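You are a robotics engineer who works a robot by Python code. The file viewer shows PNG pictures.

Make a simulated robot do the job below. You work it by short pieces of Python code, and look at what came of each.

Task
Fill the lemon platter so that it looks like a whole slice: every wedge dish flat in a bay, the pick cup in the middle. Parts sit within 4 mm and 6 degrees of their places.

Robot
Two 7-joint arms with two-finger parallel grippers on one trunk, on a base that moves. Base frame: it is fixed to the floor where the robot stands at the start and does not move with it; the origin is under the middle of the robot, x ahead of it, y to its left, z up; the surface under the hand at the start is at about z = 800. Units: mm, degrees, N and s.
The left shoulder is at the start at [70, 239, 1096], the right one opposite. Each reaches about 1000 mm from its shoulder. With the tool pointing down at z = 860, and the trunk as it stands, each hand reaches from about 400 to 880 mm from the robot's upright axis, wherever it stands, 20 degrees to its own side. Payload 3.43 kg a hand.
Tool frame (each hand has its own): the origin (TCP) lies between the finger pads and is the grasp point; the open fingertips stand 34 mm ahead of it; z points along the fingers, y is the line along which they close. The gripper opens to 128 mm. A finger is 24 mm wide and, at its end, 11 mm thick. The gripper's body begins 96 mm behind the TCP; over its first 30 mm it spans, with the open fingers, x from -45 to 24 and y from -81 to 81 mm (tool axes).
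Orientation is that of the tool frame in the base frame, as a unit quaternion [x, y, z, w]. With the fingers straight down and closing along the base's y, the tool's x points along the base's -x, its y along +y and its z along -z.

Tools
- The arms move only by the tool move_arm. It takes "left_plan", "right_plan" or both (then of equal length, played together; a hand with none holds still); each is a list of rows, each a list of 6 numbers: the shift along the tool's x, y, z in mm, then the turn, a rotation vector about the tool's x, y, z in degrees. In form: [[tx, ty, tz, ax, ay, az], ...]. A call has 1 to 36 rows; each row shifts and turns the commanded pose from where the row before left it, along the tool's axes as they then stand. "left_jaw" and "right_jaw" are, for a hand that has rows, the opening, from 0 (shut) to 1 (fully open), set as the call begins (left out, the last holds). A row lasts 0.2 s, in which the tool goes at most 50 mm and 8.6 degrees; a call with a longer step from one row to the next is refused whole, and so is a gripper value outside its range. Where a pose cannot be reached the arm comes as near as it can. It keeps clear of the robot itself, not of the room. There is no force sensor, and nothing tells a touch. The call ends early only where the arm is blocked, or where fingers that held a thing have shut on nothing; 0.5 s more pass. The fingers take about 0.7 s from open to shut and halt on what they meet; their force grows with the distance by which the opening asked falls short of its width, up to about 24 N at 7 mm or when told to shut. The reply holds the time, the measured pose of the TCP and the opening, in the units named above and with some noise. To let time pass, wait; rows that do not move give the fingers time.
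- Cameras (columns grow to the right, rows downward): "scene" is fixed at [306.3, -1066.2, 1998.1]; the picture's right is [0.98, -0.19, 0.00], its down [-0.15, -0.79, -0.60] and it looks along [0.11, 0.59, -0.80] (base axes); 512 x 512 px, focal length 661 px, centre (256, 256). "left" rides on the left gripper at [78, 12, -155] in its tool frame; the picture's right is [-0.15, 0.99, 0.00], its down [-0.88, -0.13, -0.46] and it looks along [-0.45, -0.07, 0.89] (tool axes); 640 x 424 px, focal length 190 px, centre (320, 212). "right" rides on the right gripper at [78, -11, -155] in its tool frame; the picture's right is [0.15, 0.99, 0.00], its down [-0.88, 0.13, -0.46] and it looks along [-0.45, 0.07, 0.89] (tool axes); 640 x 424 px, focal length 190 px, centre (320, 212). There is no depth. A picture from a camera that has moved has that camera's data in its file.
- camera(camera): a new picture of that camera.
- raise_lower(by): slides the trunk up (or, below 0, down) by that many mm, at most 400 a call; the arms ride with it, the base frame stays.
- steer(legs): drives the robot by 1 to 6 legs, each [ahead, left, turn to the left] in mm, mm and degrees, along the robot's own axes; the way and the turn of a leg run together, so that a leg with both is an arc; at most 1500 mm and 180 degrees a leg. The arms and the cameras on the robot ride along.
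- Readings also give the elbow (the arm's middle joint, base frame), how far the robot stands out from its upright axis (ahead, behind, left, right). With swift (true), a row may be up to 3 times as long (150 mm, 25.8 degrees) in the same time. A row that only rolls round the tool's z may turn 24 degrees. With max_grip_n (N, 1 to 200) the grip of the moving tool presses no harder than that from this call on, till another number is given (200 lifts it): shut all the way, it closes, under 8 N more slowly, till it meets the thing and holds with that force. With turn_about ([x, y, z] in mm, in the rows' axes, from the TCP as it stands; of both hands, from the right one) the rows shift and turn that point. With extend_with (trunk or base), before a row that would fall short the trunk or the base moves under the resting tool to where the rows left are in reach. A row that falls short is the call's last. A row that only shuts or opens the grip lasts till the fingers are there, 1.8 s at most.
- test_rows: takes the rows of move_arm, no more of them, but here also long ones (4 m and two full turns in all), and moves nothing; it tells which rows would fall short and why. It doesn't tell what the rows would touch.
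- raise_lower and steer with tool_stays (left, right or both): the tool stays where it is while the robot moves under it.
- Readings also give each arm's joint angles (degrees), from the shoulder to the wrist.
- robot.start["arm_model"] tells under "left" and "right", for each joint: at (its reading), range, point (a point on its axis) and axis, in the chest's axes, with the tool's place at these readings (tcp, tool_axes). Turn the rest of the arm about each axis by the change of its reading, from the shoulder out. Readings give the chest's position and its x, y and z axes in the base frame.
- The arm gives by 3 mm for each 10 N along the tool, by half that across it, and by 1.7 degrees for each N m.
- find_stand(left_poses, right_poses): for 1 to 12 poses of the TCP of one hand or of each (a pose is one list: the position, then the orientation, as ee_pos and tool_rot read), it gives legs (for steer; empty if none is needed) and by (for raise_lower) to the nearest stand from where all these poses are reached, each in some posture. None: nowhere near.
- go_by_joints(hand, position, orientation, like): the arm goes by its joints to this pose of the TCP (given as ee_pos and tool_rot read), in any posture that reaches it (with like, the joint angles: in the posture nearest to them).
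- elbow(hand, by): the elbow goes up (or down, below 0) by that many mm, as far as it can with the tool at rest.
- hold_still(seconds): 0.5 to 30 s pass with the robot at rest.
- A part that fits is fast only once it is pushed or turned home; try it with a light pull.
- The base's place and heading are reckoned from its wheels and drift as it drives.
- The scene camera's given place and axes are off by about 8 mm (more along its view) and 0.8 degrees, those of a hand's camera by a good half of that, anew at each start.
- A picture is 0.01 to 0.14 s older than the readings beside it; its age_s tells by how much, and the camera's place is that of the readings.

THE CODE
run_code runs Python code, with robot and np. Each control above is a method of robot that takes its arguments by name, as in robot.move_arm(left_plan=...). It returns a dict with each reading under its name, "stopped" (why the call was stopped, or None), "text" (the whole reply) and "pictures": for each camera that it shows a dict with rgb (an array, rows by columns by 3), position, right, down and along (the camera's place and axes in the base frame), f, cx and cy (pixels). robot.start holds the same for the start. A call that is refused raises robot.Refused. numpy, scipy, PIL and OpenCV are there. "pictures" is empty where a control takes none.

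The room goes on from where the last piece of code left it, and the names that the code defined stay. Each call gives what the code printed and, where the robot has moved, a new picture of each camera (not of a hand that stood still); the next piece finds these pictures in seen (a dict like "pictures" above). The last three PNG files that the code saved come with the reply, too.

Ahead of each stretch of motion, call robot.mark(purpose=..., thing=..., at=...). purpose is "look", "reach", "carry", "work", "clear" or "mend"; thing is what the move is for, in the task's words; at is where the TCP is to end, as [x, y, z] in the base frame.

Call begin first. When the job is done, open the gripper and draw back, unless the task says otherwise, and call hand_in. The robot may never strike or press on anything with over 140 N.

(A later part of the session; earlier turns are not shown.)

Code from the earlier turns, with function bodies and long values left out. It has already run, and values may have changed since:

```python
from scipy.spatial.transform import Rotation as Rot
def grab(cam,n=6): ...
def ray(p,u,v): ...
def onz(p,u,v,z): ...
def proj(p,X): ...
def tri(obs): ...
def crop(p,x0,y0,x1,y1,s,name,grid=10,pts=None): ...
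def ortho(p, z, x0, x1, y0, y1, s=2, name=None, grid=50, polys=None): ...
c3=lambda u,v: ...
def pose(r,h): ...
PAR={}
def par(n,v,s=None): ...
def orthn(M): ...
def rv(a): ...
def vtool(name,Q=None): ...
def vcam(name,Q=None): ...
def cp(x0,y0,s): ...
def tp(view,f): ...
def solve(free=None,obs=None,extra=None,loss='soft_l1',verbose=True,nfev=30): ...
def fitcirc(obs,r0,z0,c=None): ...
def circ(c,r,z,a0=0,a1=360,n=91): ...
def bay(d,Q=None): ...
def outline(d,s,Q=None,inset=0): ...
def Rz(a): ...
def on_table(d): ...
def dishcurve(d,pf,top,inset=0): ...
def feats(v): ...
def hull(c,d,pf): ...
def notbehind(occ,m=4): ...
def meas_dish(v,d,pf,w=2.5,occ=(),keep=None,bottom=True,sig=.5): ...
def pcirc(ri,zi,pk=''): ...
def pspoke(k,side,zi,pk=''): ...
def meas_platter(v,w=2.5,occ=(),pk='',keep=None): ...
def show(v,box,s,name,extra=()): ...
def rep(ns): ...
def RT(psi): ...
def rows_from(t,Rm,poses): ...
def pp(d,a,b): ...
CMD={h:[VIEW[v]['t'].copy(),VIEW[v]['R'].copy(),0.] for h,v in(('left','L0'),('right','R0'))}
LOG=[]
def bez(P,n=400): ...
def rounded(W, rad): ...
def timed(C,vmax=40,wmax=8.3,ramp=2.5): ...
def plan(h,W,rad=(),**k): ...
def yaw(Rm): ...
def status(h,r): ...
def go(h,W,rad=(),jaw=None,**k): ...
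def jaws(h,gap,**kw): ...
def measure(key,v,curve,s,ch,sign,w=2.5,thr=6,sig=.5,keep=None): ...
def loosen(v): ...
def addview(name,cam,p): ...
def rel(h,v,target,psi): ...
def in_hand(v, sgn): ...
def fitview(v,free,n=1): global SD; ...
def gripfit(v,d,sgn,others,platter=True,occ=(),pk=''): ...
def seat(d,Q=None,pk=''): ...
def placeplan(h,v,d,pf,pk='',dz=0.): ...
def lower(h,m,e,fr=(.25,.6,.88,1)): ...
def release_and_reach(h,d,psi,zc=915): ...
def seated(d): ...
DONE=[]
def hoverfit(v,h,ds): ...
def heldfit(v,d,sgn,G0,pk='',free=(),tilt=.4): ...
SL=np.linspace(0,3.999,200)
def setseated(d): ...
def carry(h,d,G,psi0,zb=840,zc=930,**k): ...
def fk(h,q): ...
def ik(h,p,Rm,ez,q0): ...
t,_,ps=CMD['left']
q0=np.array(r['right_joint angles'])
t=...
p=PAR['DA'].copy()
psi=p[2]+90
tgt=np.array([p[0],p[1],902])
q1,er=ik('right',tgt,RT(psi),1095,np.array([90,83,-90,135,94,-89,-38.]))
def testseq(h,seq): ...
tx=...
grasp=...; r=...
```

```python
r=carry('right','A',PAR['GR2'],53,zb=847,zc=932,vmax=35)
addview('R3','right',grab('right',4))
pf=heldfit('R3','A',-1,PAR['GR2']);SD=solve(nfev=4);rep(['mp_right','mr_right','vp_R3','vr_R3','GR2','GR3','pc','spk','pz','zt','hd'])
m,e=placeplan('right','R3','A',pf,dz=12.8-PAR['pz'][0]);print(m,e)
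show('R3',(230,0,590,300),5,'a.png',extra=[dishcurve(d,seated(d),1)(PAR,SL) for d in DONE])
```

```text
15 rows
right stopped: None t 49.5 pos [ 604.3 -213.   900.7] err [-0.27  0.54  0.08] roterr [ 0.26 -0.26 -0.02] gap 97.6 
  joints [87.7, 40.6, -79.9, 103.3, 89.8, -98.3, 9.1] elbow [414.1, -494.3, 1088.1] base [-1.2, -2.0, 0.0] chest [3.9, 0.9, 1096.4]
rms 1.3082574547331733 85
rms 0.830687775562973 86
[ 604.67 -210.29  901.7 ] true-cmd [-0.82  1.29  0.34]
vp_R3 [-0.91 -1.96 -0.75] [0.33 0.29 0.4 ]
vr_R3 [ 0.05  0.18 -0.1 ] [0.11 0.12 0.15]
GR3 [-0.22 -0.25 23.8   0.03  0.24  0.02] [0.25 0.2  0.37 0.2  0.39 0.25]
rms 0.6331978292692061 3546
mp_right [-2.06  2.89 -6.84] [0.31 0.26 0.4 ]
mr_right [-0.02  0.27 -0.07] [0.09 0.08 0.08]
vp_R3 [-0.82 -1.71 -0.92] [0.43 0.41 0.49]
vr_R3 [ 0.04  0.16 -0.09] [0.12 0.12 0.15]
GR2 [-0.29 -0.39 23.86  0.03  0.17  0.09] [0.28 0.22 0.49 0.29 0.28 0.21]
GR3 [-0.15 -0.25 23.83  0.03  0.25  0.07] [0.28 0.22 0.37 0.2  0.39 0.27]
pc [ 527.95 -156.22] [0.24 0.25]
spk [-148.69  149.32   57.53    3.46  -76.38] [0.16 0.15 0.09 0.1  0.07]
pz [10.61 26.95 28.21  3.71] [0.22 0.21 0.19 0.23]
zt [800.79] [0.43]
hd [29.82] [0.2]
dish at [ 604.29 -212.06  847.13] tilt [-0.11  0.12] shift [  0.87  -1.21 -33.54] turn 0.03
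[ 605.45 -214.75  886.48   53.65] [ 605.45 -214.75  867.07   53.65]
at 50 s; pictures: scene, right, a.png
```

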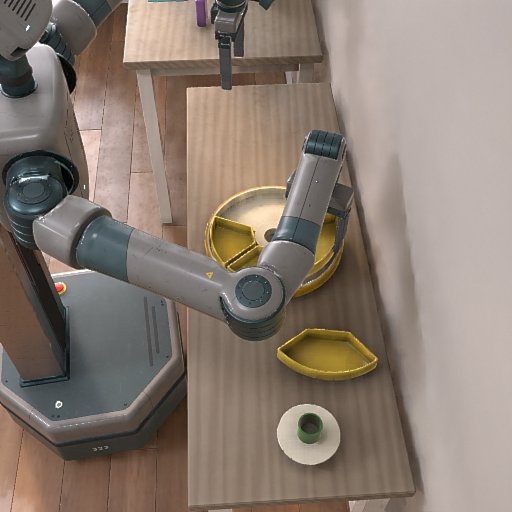

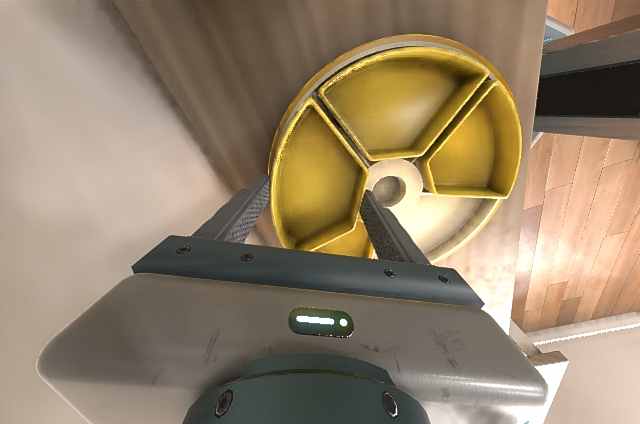

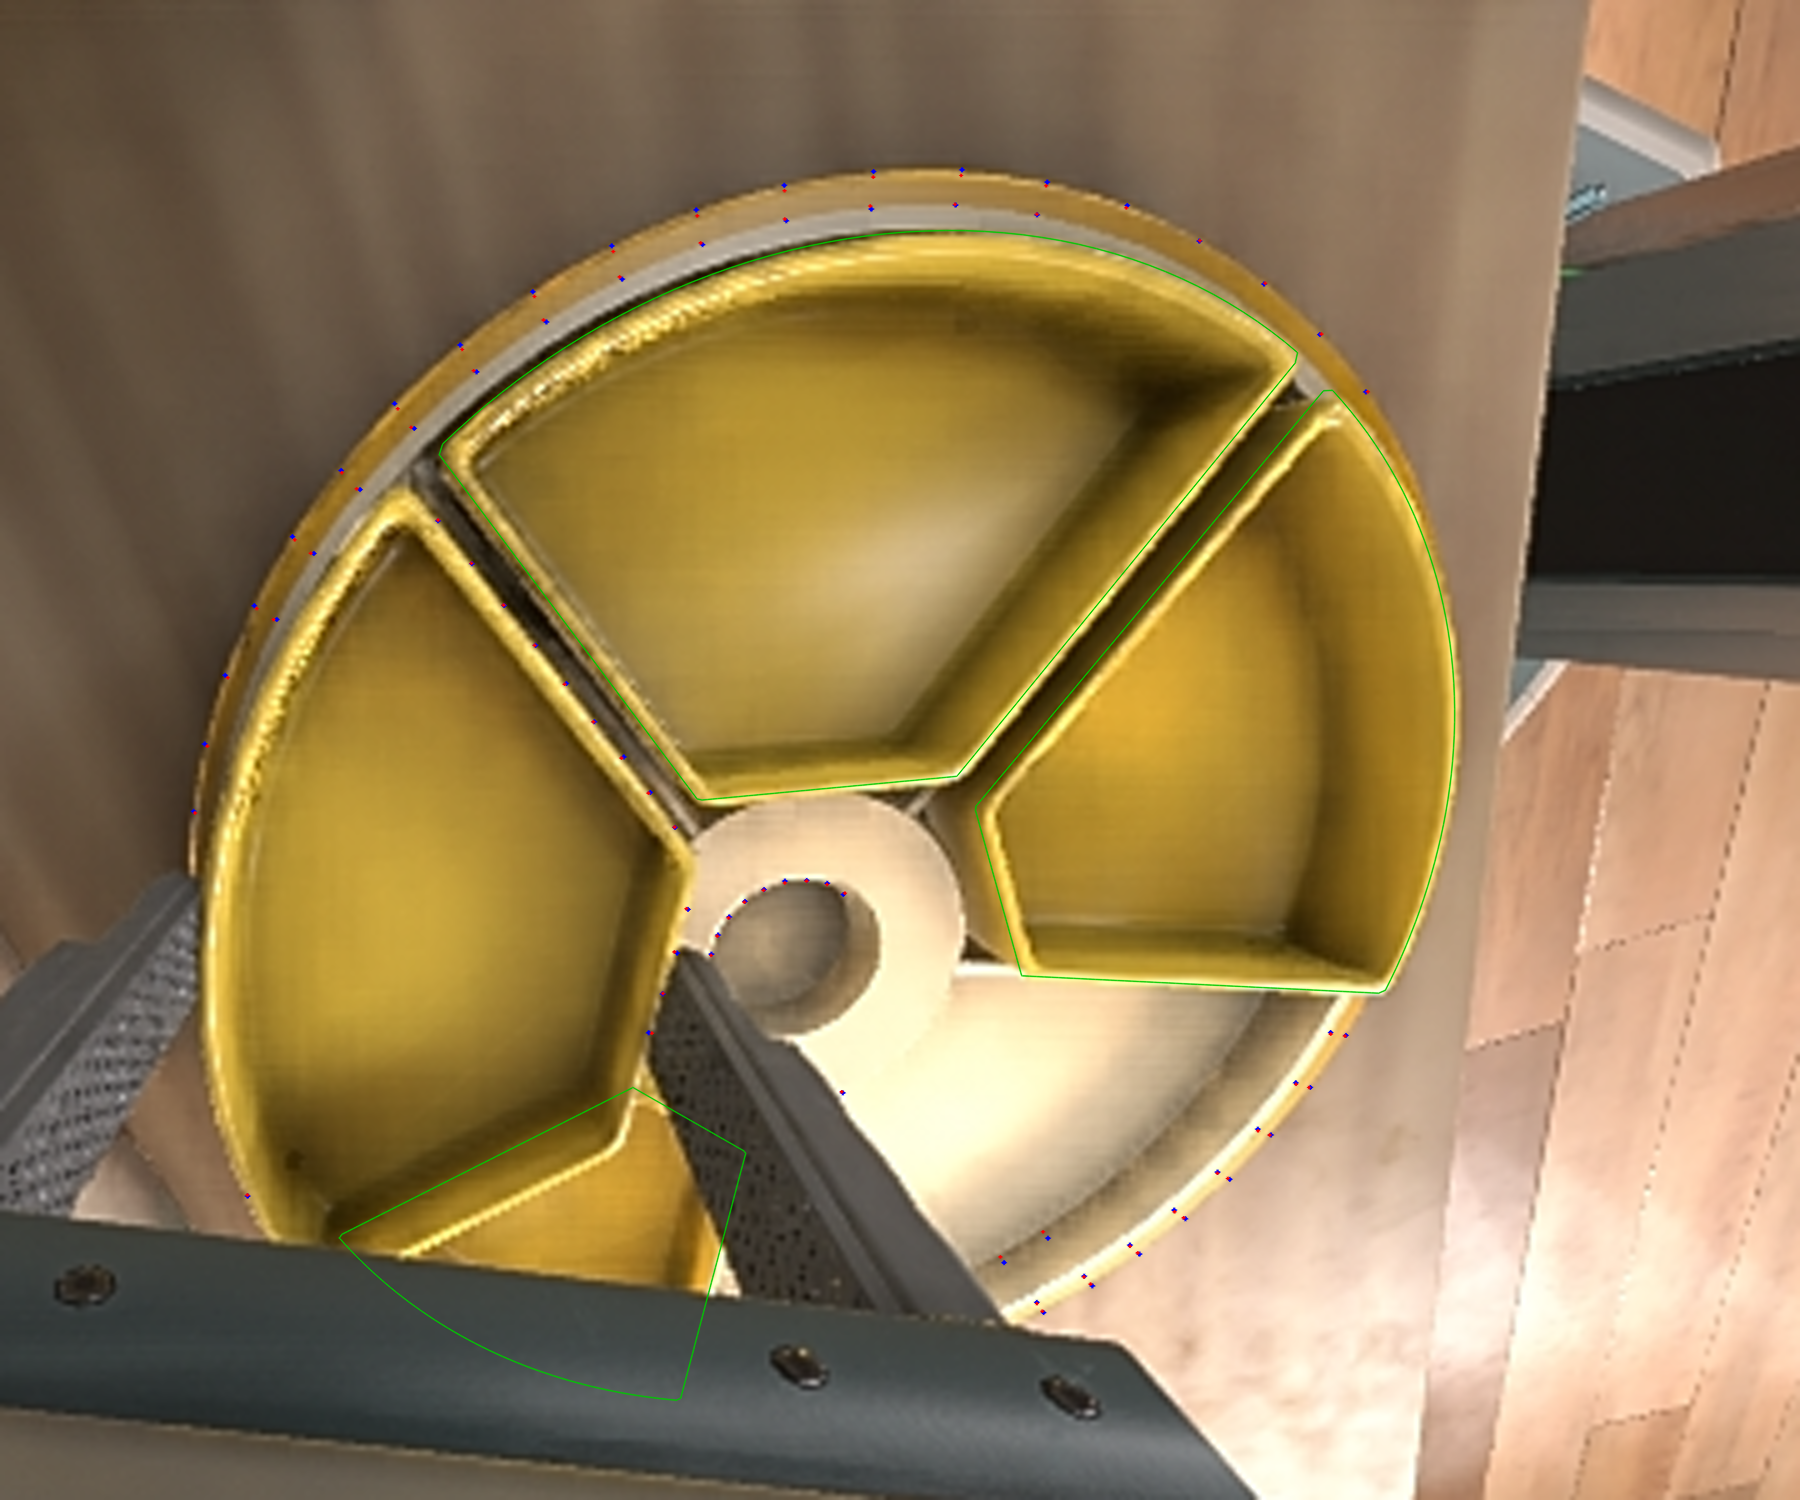

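```python
def lower(h,m,e,fr=(.3,.62,.88,1)):
    t,Rm,_=CMD[h];m0=m.copy();m0[2]=t[2]*.6+m[2]*.4;T=[m0,m]+[m+(e-m)*f for f in fr]
    r=robot.move_arm(**{h+'_plan':rows_from(t,Rm,[(q[:3],RT(q[3])) for q in T])});CMD[h]=[e[:3].copy(),RT(e[3]),e[3]];LOG.append((h,r));status(h,r);return r
for w in(m,e): w+=[-.15,.2,0,0]
r=lower('right',m,e)
addview('R4','right',grab('right',4))
pf=heldfit('R4','A',-1,PAR['GR2']);placeplan('right','R4','A',pf,dz=2.3)
show('R4',(230,0,590,300),5,'a.png',extra=[dishcurve(d,seated(d),1)(PAR,SL) for d in DONE])
```

```text
right stopped: None t 51.0 pos [ 604.8 -213.8  869. ] err [-0.5   0.75  1.93] roterr [ 0.21 -0.15 -0.06] gap 97.6 
  joints [84.7, 40.8, -80.9, 103.4, 87.1, -96.1, 8.6] elbow [413.9, -494.7, 1073.1] base [-1.2, -2.0, 0.0] chest [3.9, 0.9, 1096.4]
rms 0.9655887035241122 87
rms 0.894613579873299 82
[ 604.83 -211.97  868.28] true-cmd [-0.43  1.19  0.83]
vp_R4 [ 0.04 -1.4  -0.38] [0.27 0.25 0.36]
vr_R4 [ 0.06  0.18 -0.05] [0.1  0.12 0.14]
GR4 [-0.19 -0.15 23.76  0.01  0.22 -0.07] [0.25 0.21 0.38 0.2  0.4  0.27]
dish at [ 605.1  -213.5   814.32] tilt [0.05 0.29] shift [ 0.06  0.23 -0.62] turn -0.07
at 51 s; pictures: scene, right, a.png
```

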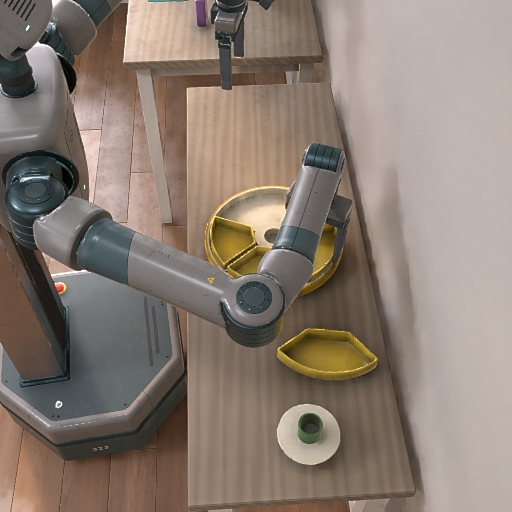

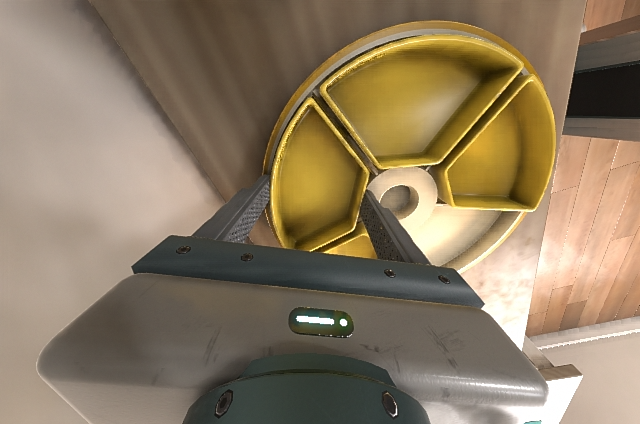

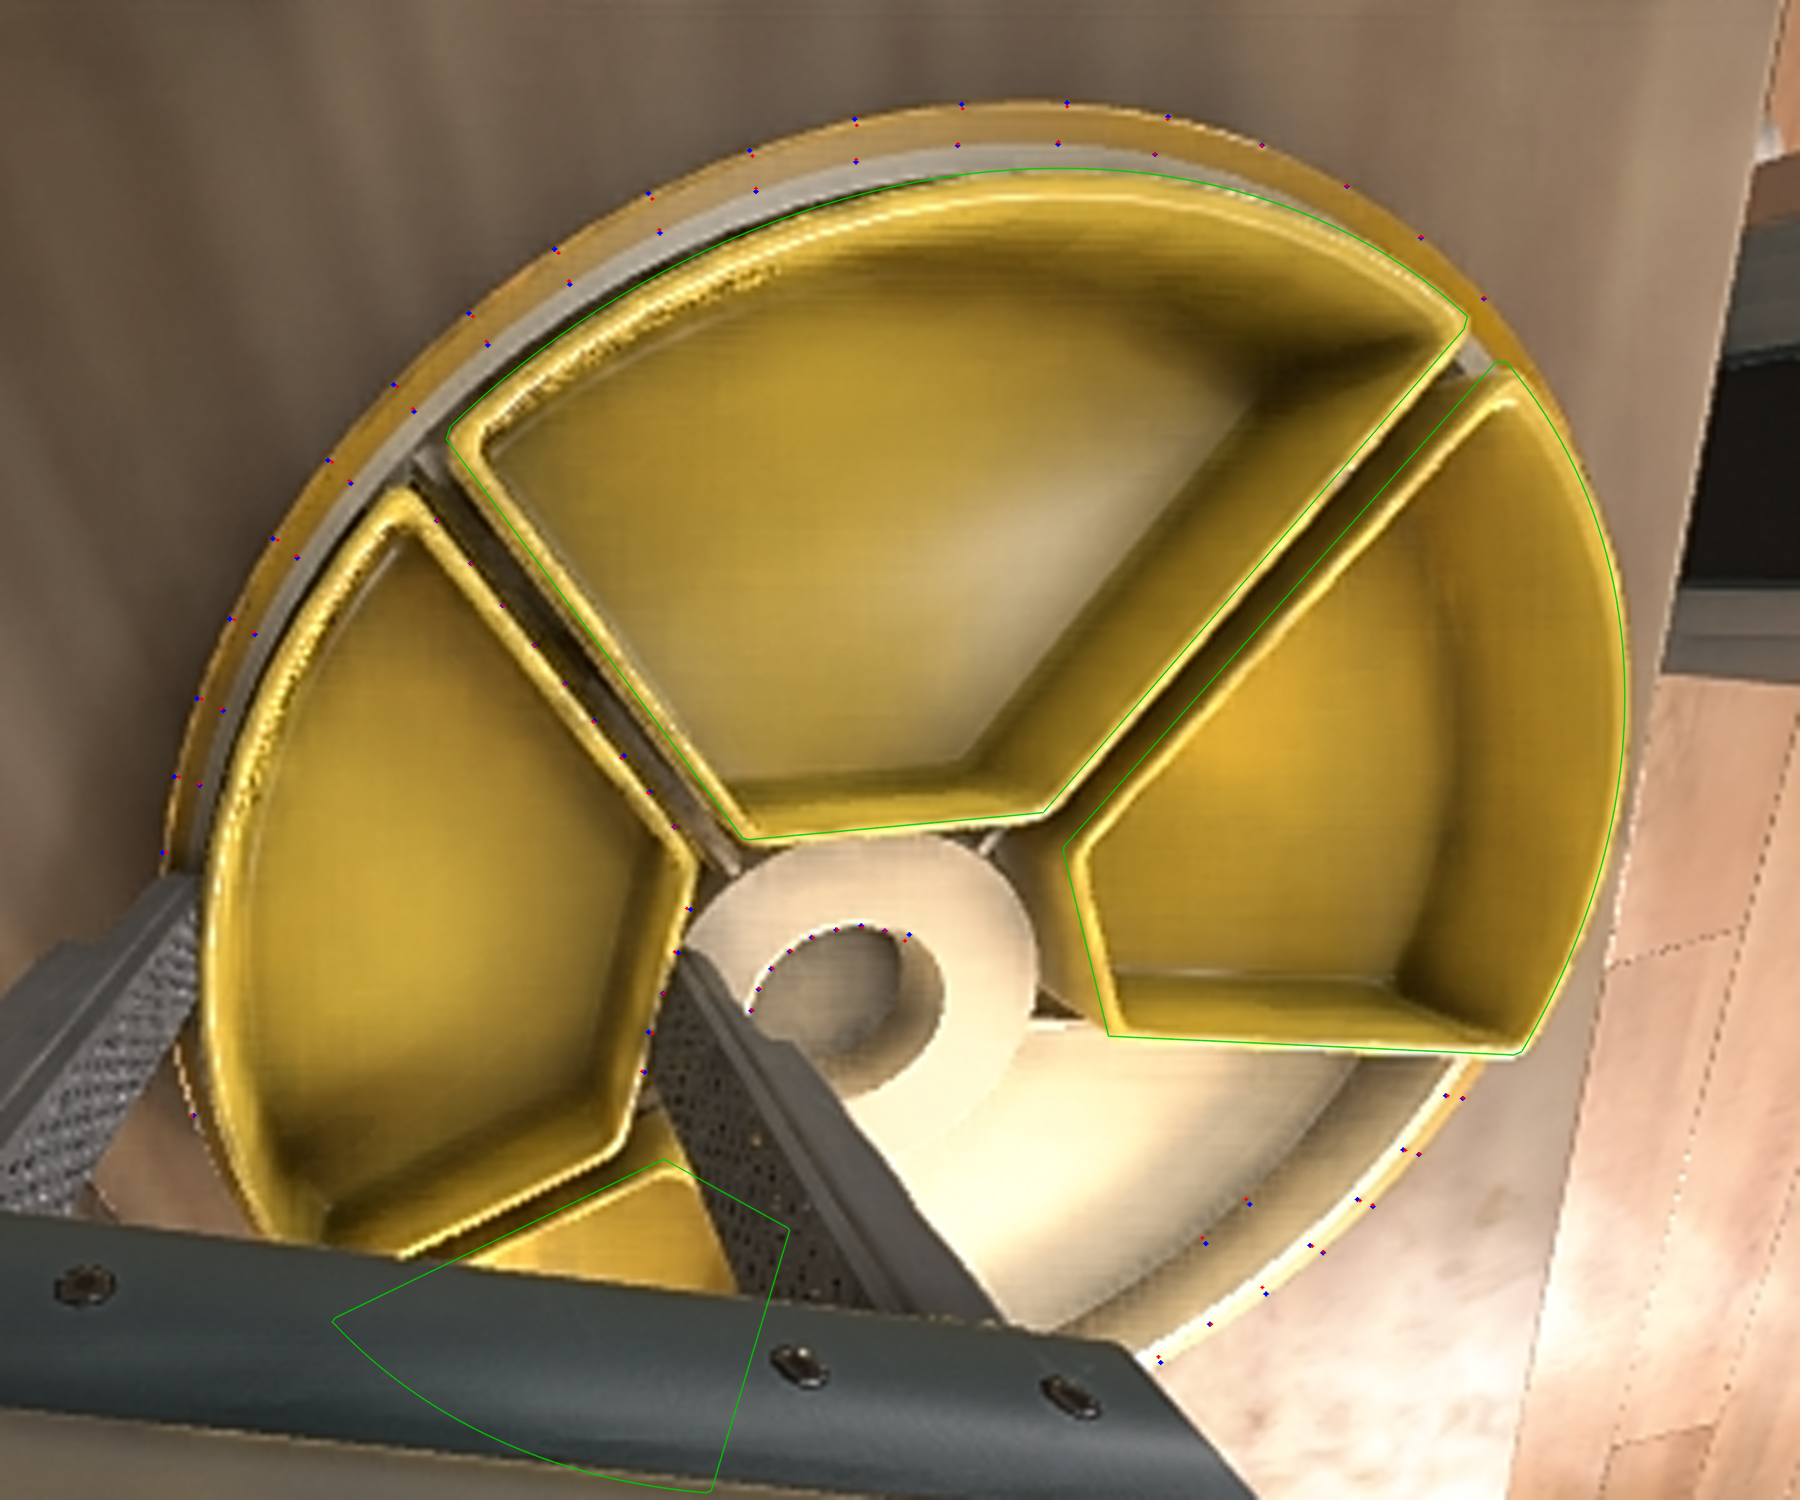

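```python
r=release_and_reach('right','B',163,zc=920);setseated('A')
hoverfit('R5','right','B')
SD=solve(nfev=4);rep(['mp_right','mr_right','vp_R5','vr_R5','zt','DB','pc','spk']);print(vtool('R5')[0]-CMD['right'][0])
show('R5',(0,0,640,340),3,'a.png',extra=[dishcurve(d,seated(d),1)(PAR,SL) for d in DONE])
```

```text
right stopped: None t 51.6 pos [ 605.8 -213.3  867.3] err [0.5  1.25 0.23] roterr [ 0.05 -0.1  -0.16] gap 117.6 
  joints [84.7, 40.7, -81.0, 103.3, 87.0, -96.1, 8.6] elbow [414.5, -496.0, 1068.8] base [-1.2, -2.0, 0.0] chest [3.8, 1.0, 1096.4]
18 rows
right stopped: None t 55.8 pos [ 575.1 -467.7  881.4] err [ 0.41 -1.82 -0.6 ] roterr [ 0.21 -0.15  0.13] gap 117.6 
  joints [83.4, 66.4, -77.9, 99.0, 88.2, -96.0, -131.0] elbow [270.7, -617.3, 1084.6] base [-1.2, -2.0, 0.0] chest [3.6, -0.6, 1099.2]
rms 1.278101886433032 83
rms 0.6007826784350779 70
[ 574.8  -465.77  881.98]
vp_R5 [ 0.24 -1.9  -0.8 ] [0.21 0.16 0.33]
vr_R5 [-0.09  0.02  0.14] [0.08 0.13 0.04]
rms 0.6373075731915866 3704
mp_right [-2.28  2.88 -6.74] [0.29 0.23 0.38]
mr_right [ 0.05  0.28 -0.05] [0.08 0.07 0.07]
vp_R5 [ 0.24 -1.48 -0.54] [0.45 0.42 0.43]
vr_R5 [-0.1   0.01  0.1 ] [0.1  0.13 0.08]
zt [800.85] [0.42]
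DB [ 574.73 -465.49 -106.81] [0.37 0.38 0.09]
pc [ 527.93 -156.01] [0.23 0.23]
spk [-148.73  149.29   57.52    3.47  -76.38] [0.15 0.15 0.09 0.09 0.07]
[ 0.35 -1.37 -0.56]
at 56 s; pictures: scene, right, a.png
```

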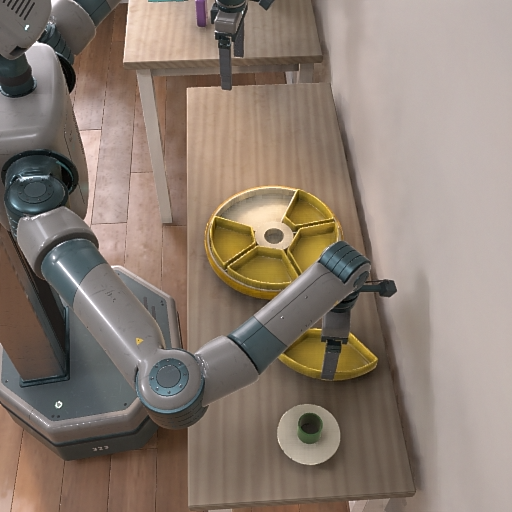

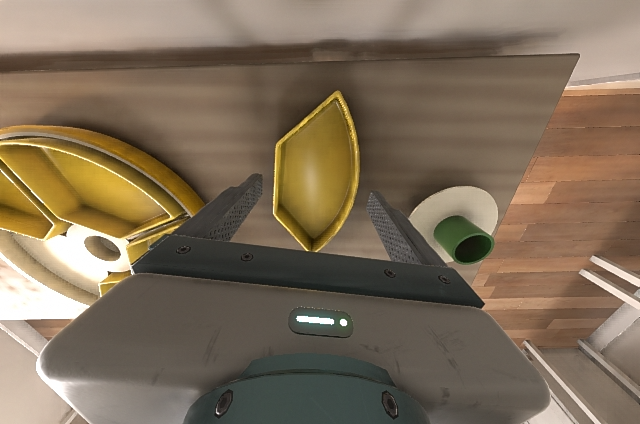

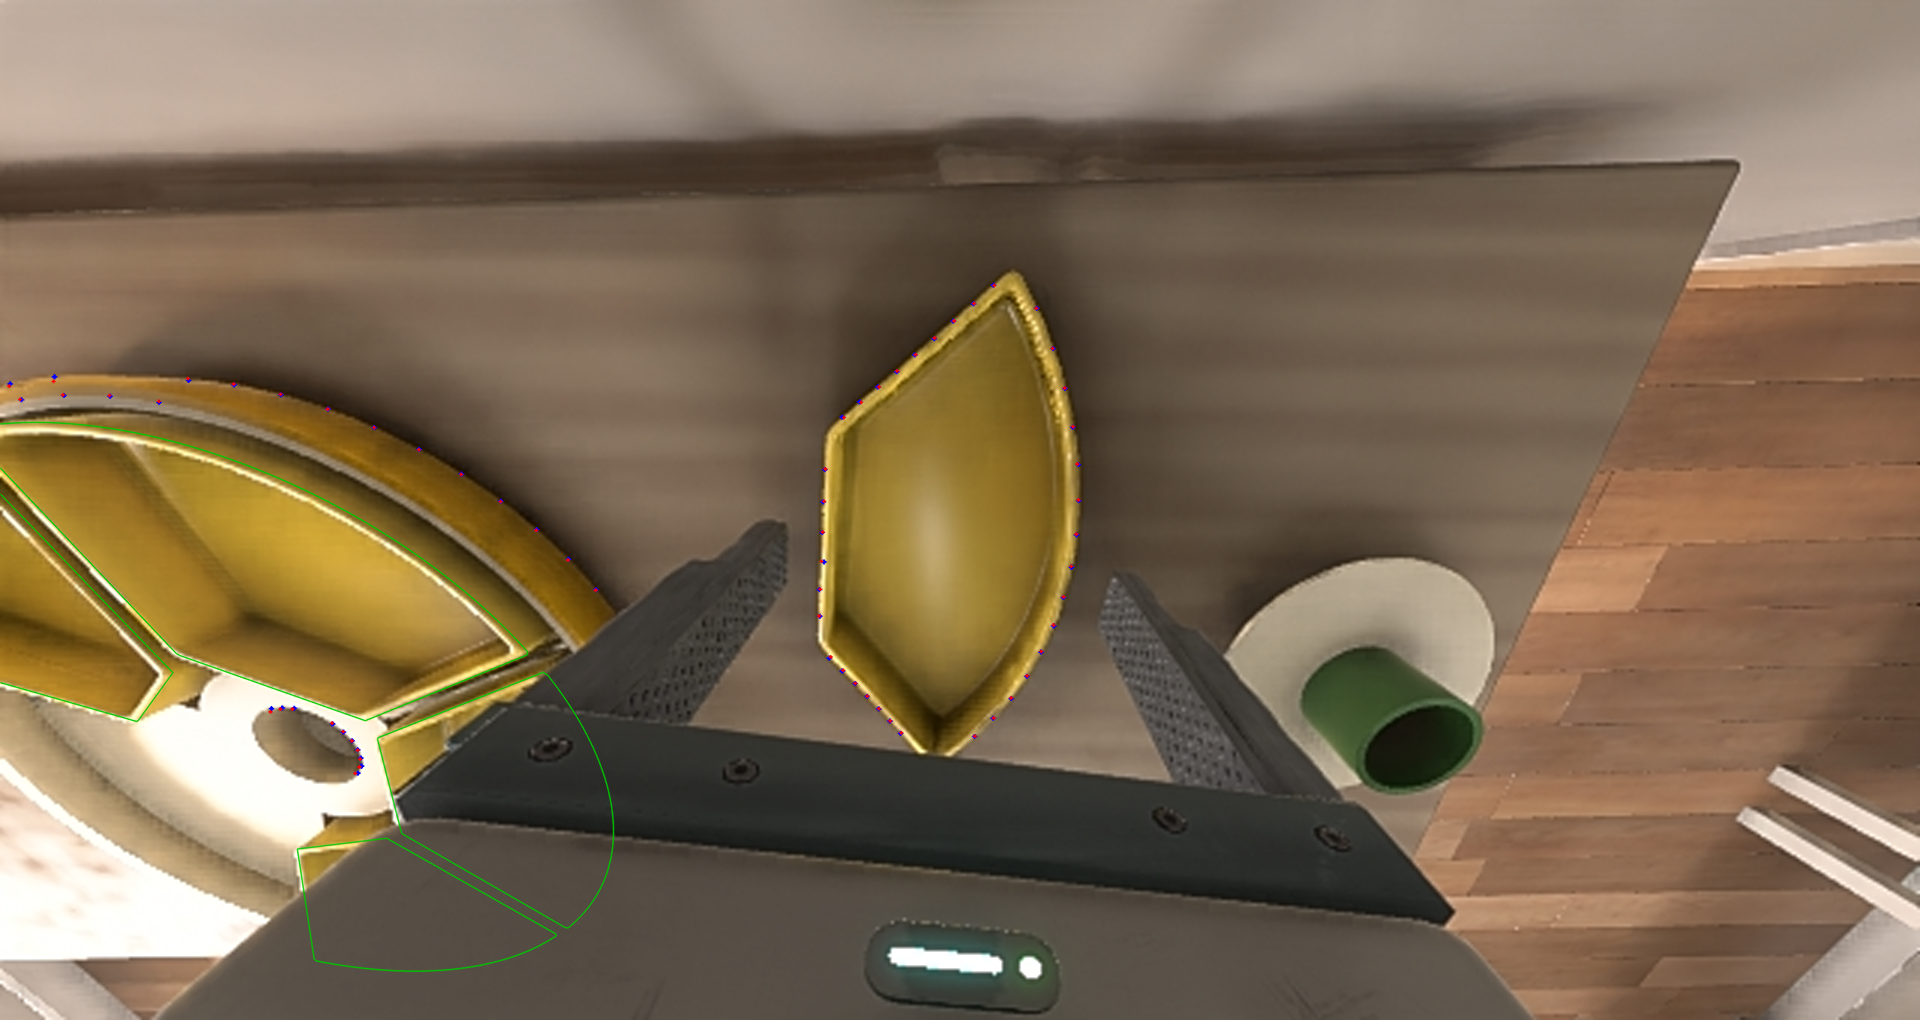

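```python
r=grasp('right','R5','B')
assert 95<r['right_finger_gap']<100
addview('R6','right',grab('right',4))
gripfit('R6','B',1,'',occ=[(e,seated(e)) for e in DONE])
G=PAR['GR6'];assert abs(G[0])<3 and 21<G[2]<26
r=carry('right','B',G,13,zb=847,zc=932)
addview('R7','right',grab('right',4))
pf=heldfit('R7','B',1,PAR['GR6']);SD=solve(nfev=4);rep(['mp_right','mr_right','vp_R7','vr_R7','GR6','GR7','pc','spk','pz','zt','hd'])
m,e=placeplan('right','R7','B',pf,dz=13-PAR['pz'][0]);print(m,e)
show('R7',(80,0,440,300),5,'a.png',extra=[dishcurve(d,seated(d),1)(PAR,SL) for d in DONE])
```

```text
853.4821938366085 [ 574.38 -464.13  854.04  163.17]
4 rows
right stopped: None t 56.9 pos [ 574.4 -463.4  853.5] err [ 0.02  0.73 -0.54] roterr [ 0.21 -0.15  0.15] gap 117.6 
  joints [80.7, 66.4, -78.5, 99.6, 86.7, -93.2, -130.5] elbow [268.8, -619.1, 1074.7] base [-1.2, -2.0, 0.0] chest [3.7, -0.7, 1099.1]
right stopped: None t 57.9 pos [ 574.4 -463.3  853.6] err [ 0.02  0.83 -0.44] roterr [ 0.23 -0.03  0.03] gap 97.9 
  joints [80.7, 66.3, -78.5, 99.6, 86.7, -93.2, -130.5] elbow [272.1, -616.5, 1072.4] base [-1.2, -2.0, 0.0] chest [3.6, -0.6, 1099.1]
rms 1.1822110882356394 75
rms 0.6431839332396573 71
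vp_R6 [ 0.56 -0.08 -1.11] [0.61 0.44 0.39]
vr_R6 [-0.13  0.09  0.08] [0.09 0.12 0.11]
GR6 [ 1.   -0.33 23.18  0.07 -0.1  -0.13] [0.19 0.15 0.34 0.3  0.28 0.17]
24 rows
right stopped: None t 63.3 pos [506.3 -60.8 899.6] err [-0.27  1.28 -0.41] roterr [0.1  0.13 0.38] gap 97.9 
  joints [90.4, 25.8, -83.4, 115.7, 93.1, -95.9, 76.5] elbow [469.5, -396.7, 1103.2] base [-1.2, -2.0, 0.0] chest [4.5, 0.9, 1094.6]
rms 0.6571161751065651 51
rms 0.6232378518833784 52
[505.49 -59.   899.41] true-cmd [-0.52  2.14 -0.57]
vp_R7 [ 0.55 -0.94  0.04] [0.34 0.32 0.48]
vr_R7 [ 0.09  0.   -0.02] [0.13 0.14 0.14]
GR7 [ 1.03 -0.02 23.02  0.02 -0.25  0.03] [0.27 0.19 0.36 0.2  0.37 0.22]
rms 0.6367790000565551 3827
mp_right [-2.42  2.84 -6.71] [0.27 0.22 0.36]
mr_right [ 0.09  0.28 -0.04] [0.07 0.06 0.06]
vp_R7 [ 0.55 -0.82 -0.02] [0.43 0.4  0.53]
vr_R7 [ 0.08  0.   -0.02] [0.14 0.14 0.15]
GR6 [ 0.97 -0.37 23.34  0.07 -0.07 -0.11] [0.27 0.2  0.46 0.3  0.28 0.19]
GR7 [ 1.02 -0.06 23.05  0.03 -0.21  0.07] [0.29 0.21 0.36 0.2  0.37 0.25]
pc [ 527.87 -155.94] [0.22 0.22]
spk [-148.74  149.28   57.52    3.48  -76.39] [0.15 0.15 0.09 0.09 0.07]
pz [10.73 27.01 28.23  3.8 ] [0.22 0.21 0.18 0.22]
zt [800.82] [0.4]
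hd [29.85] [0.2]
dish at [505.1  -60.1  846.49] tilt [-0.13 -0.02] shift [  0.53  -2.45 -32.67] turn -0.2
[507.09 -64.53 886.52  13.09] [507.09 -64.53 867.34  13.09]
at 63 s; pictures: scene, right, a.png
```

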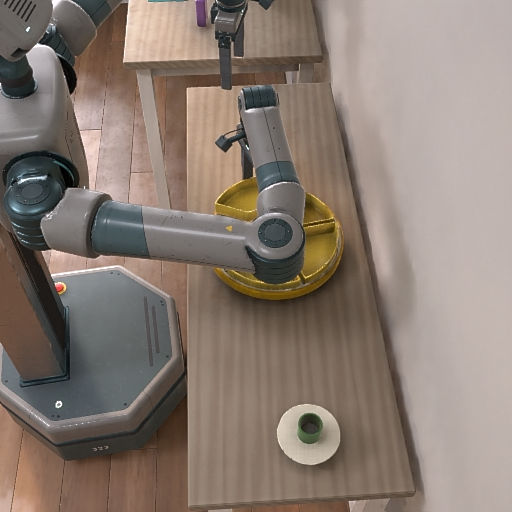

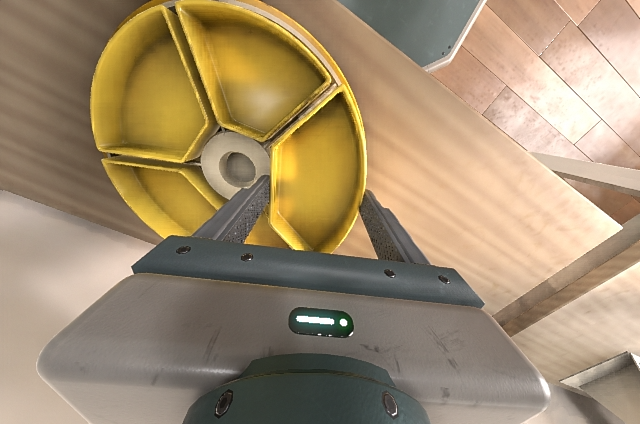

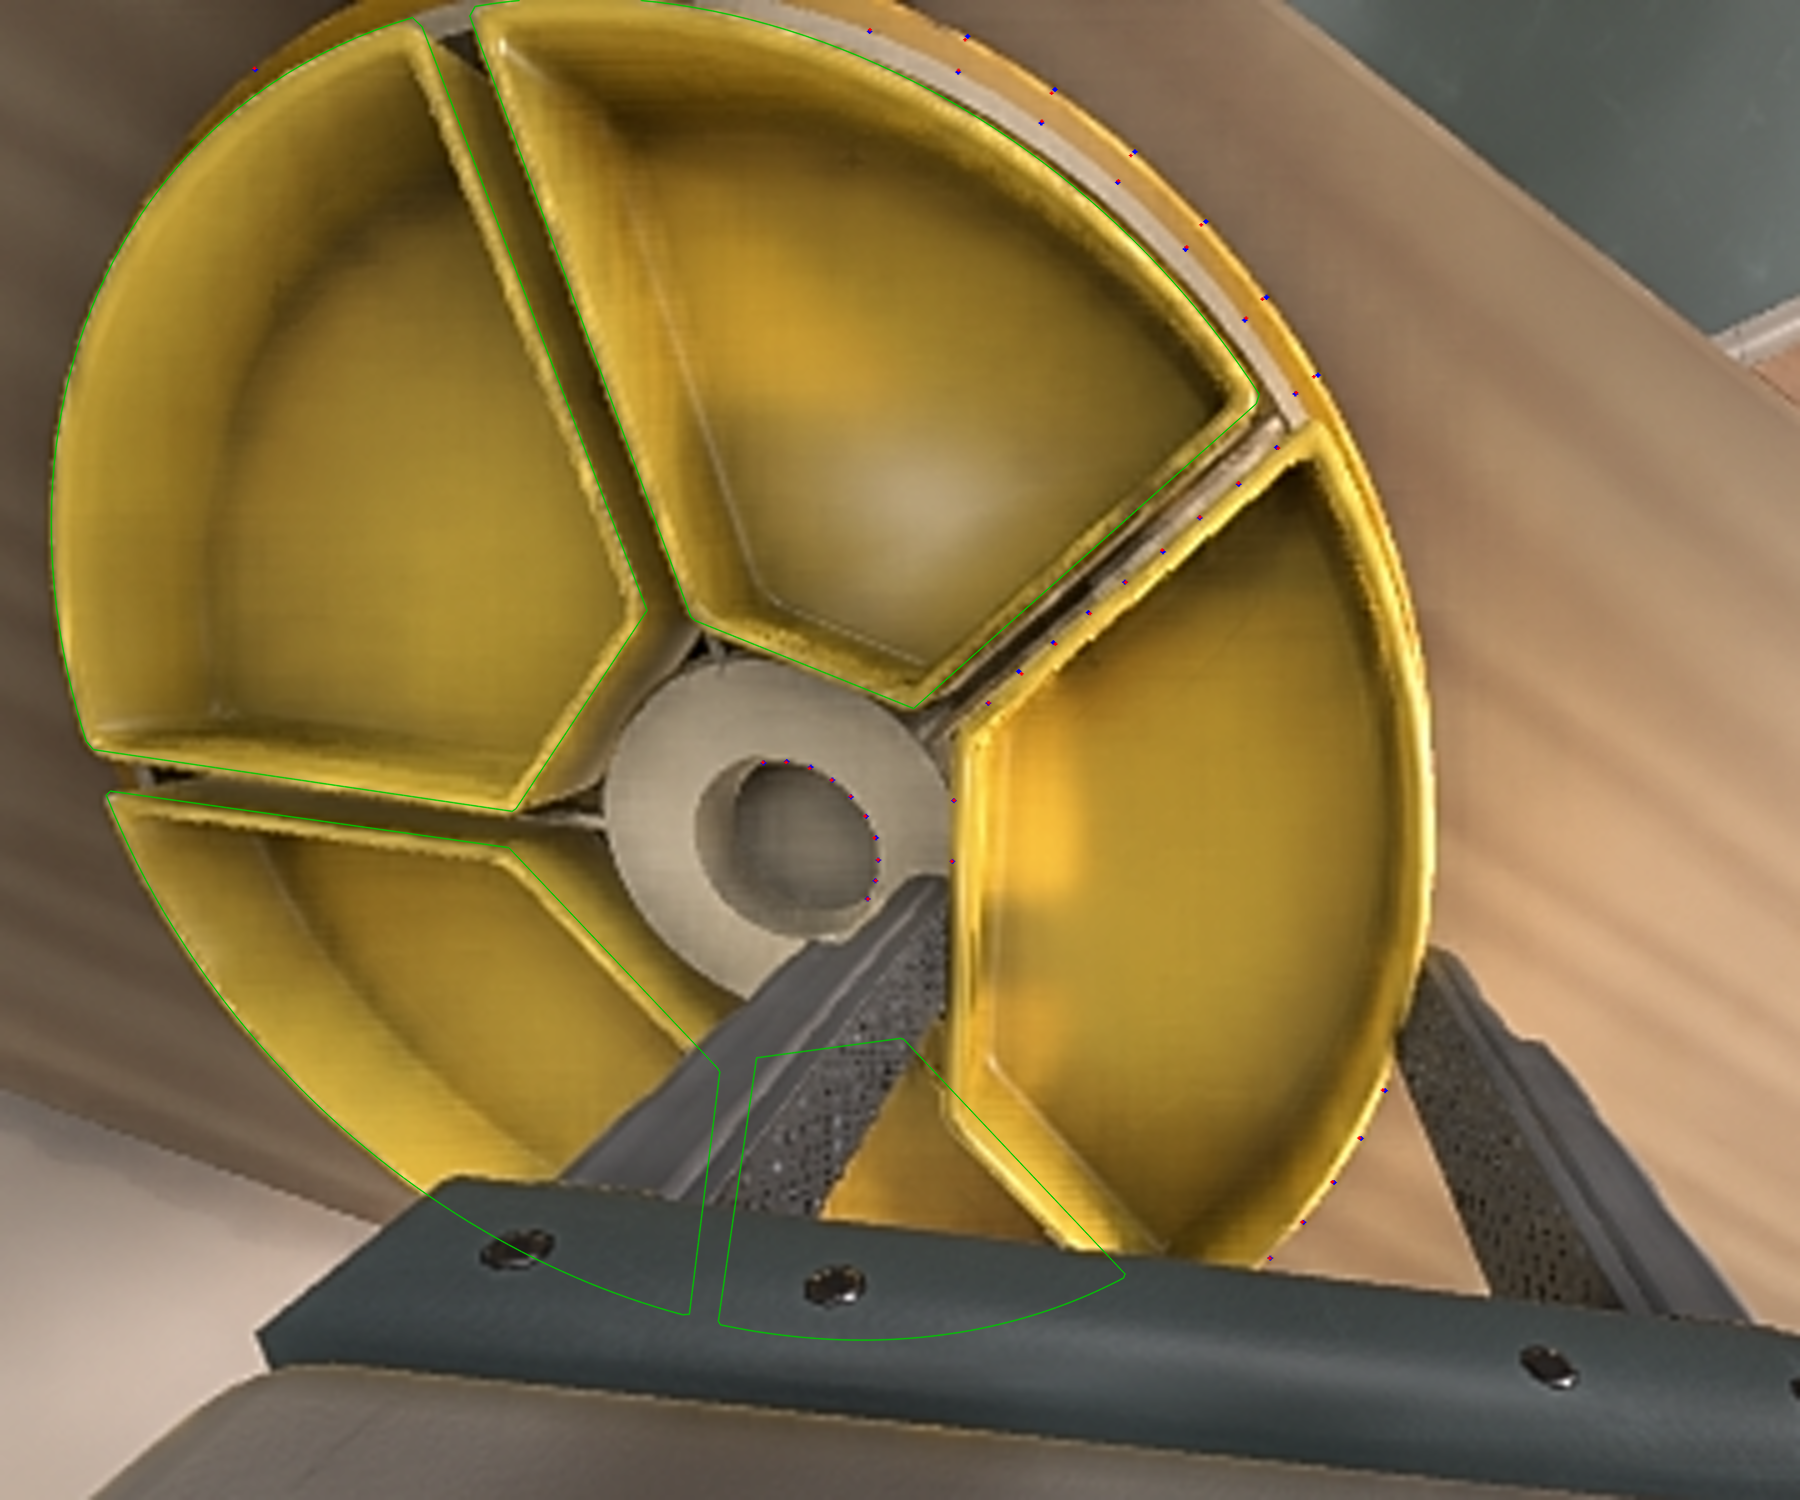

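```python
for w in(m,e): w+=[-.1,.4,0,0]
r=lower('right',m,e)
addview('R8','right',grab('right',4))
pf=heldfit('R8','B',1,PAR['GR6']);placeplan('right','R8','B',pf,dz=2.3)
show('R8',(50,0,410,300),5,'a.png',extra=[dishcurve(d,seated(d),1)(PAR,SL) for d in DONE])
crop(vcam('R5'),400,175,510,275,9,'b.png');crop(vcam('R6'),410,175,540,290,8,'c.png')
```

```text
right stopped: None t 65.3 pos [506.4 -63.2 868.5] err [-0.59  0.93  1.16] roterr [-0.03  0.23  0.01] gap 97.9 
  joints [87.6, 26.2, -85.1, 116.1, 89.7, -94.4, 76.6] elbow [466.7, -398.2, 1082.9] base [-1.2, -2.0, 0.0] chest [4.5, 0.8, 1094.6]
rms 0.6188436938389398 59
rms 0.6272225175499456 56
[506.82 -62.26 867.16] true-cmd [-0.39  2.06  0.84]
vp_R8 [-0.22  0.19  1.03] [0.3  0.25 0.38]
vr_R8 [-0.   -0.    0.01] [0.14 0.14 0.14]
GR8 [ 1.21 -0.16 23.46  0.04 -0.04 -0.32] [0.27 0.19 0.39 0.2  0.4  0.25]
dish at [505.32 -62.54 814.88] tilt [0.13 0.05] shift [ 0.3  -0.02 -1.02] turn -0.12
at 65 s; pictures: scene, right, a.png, b.png, c.png
```

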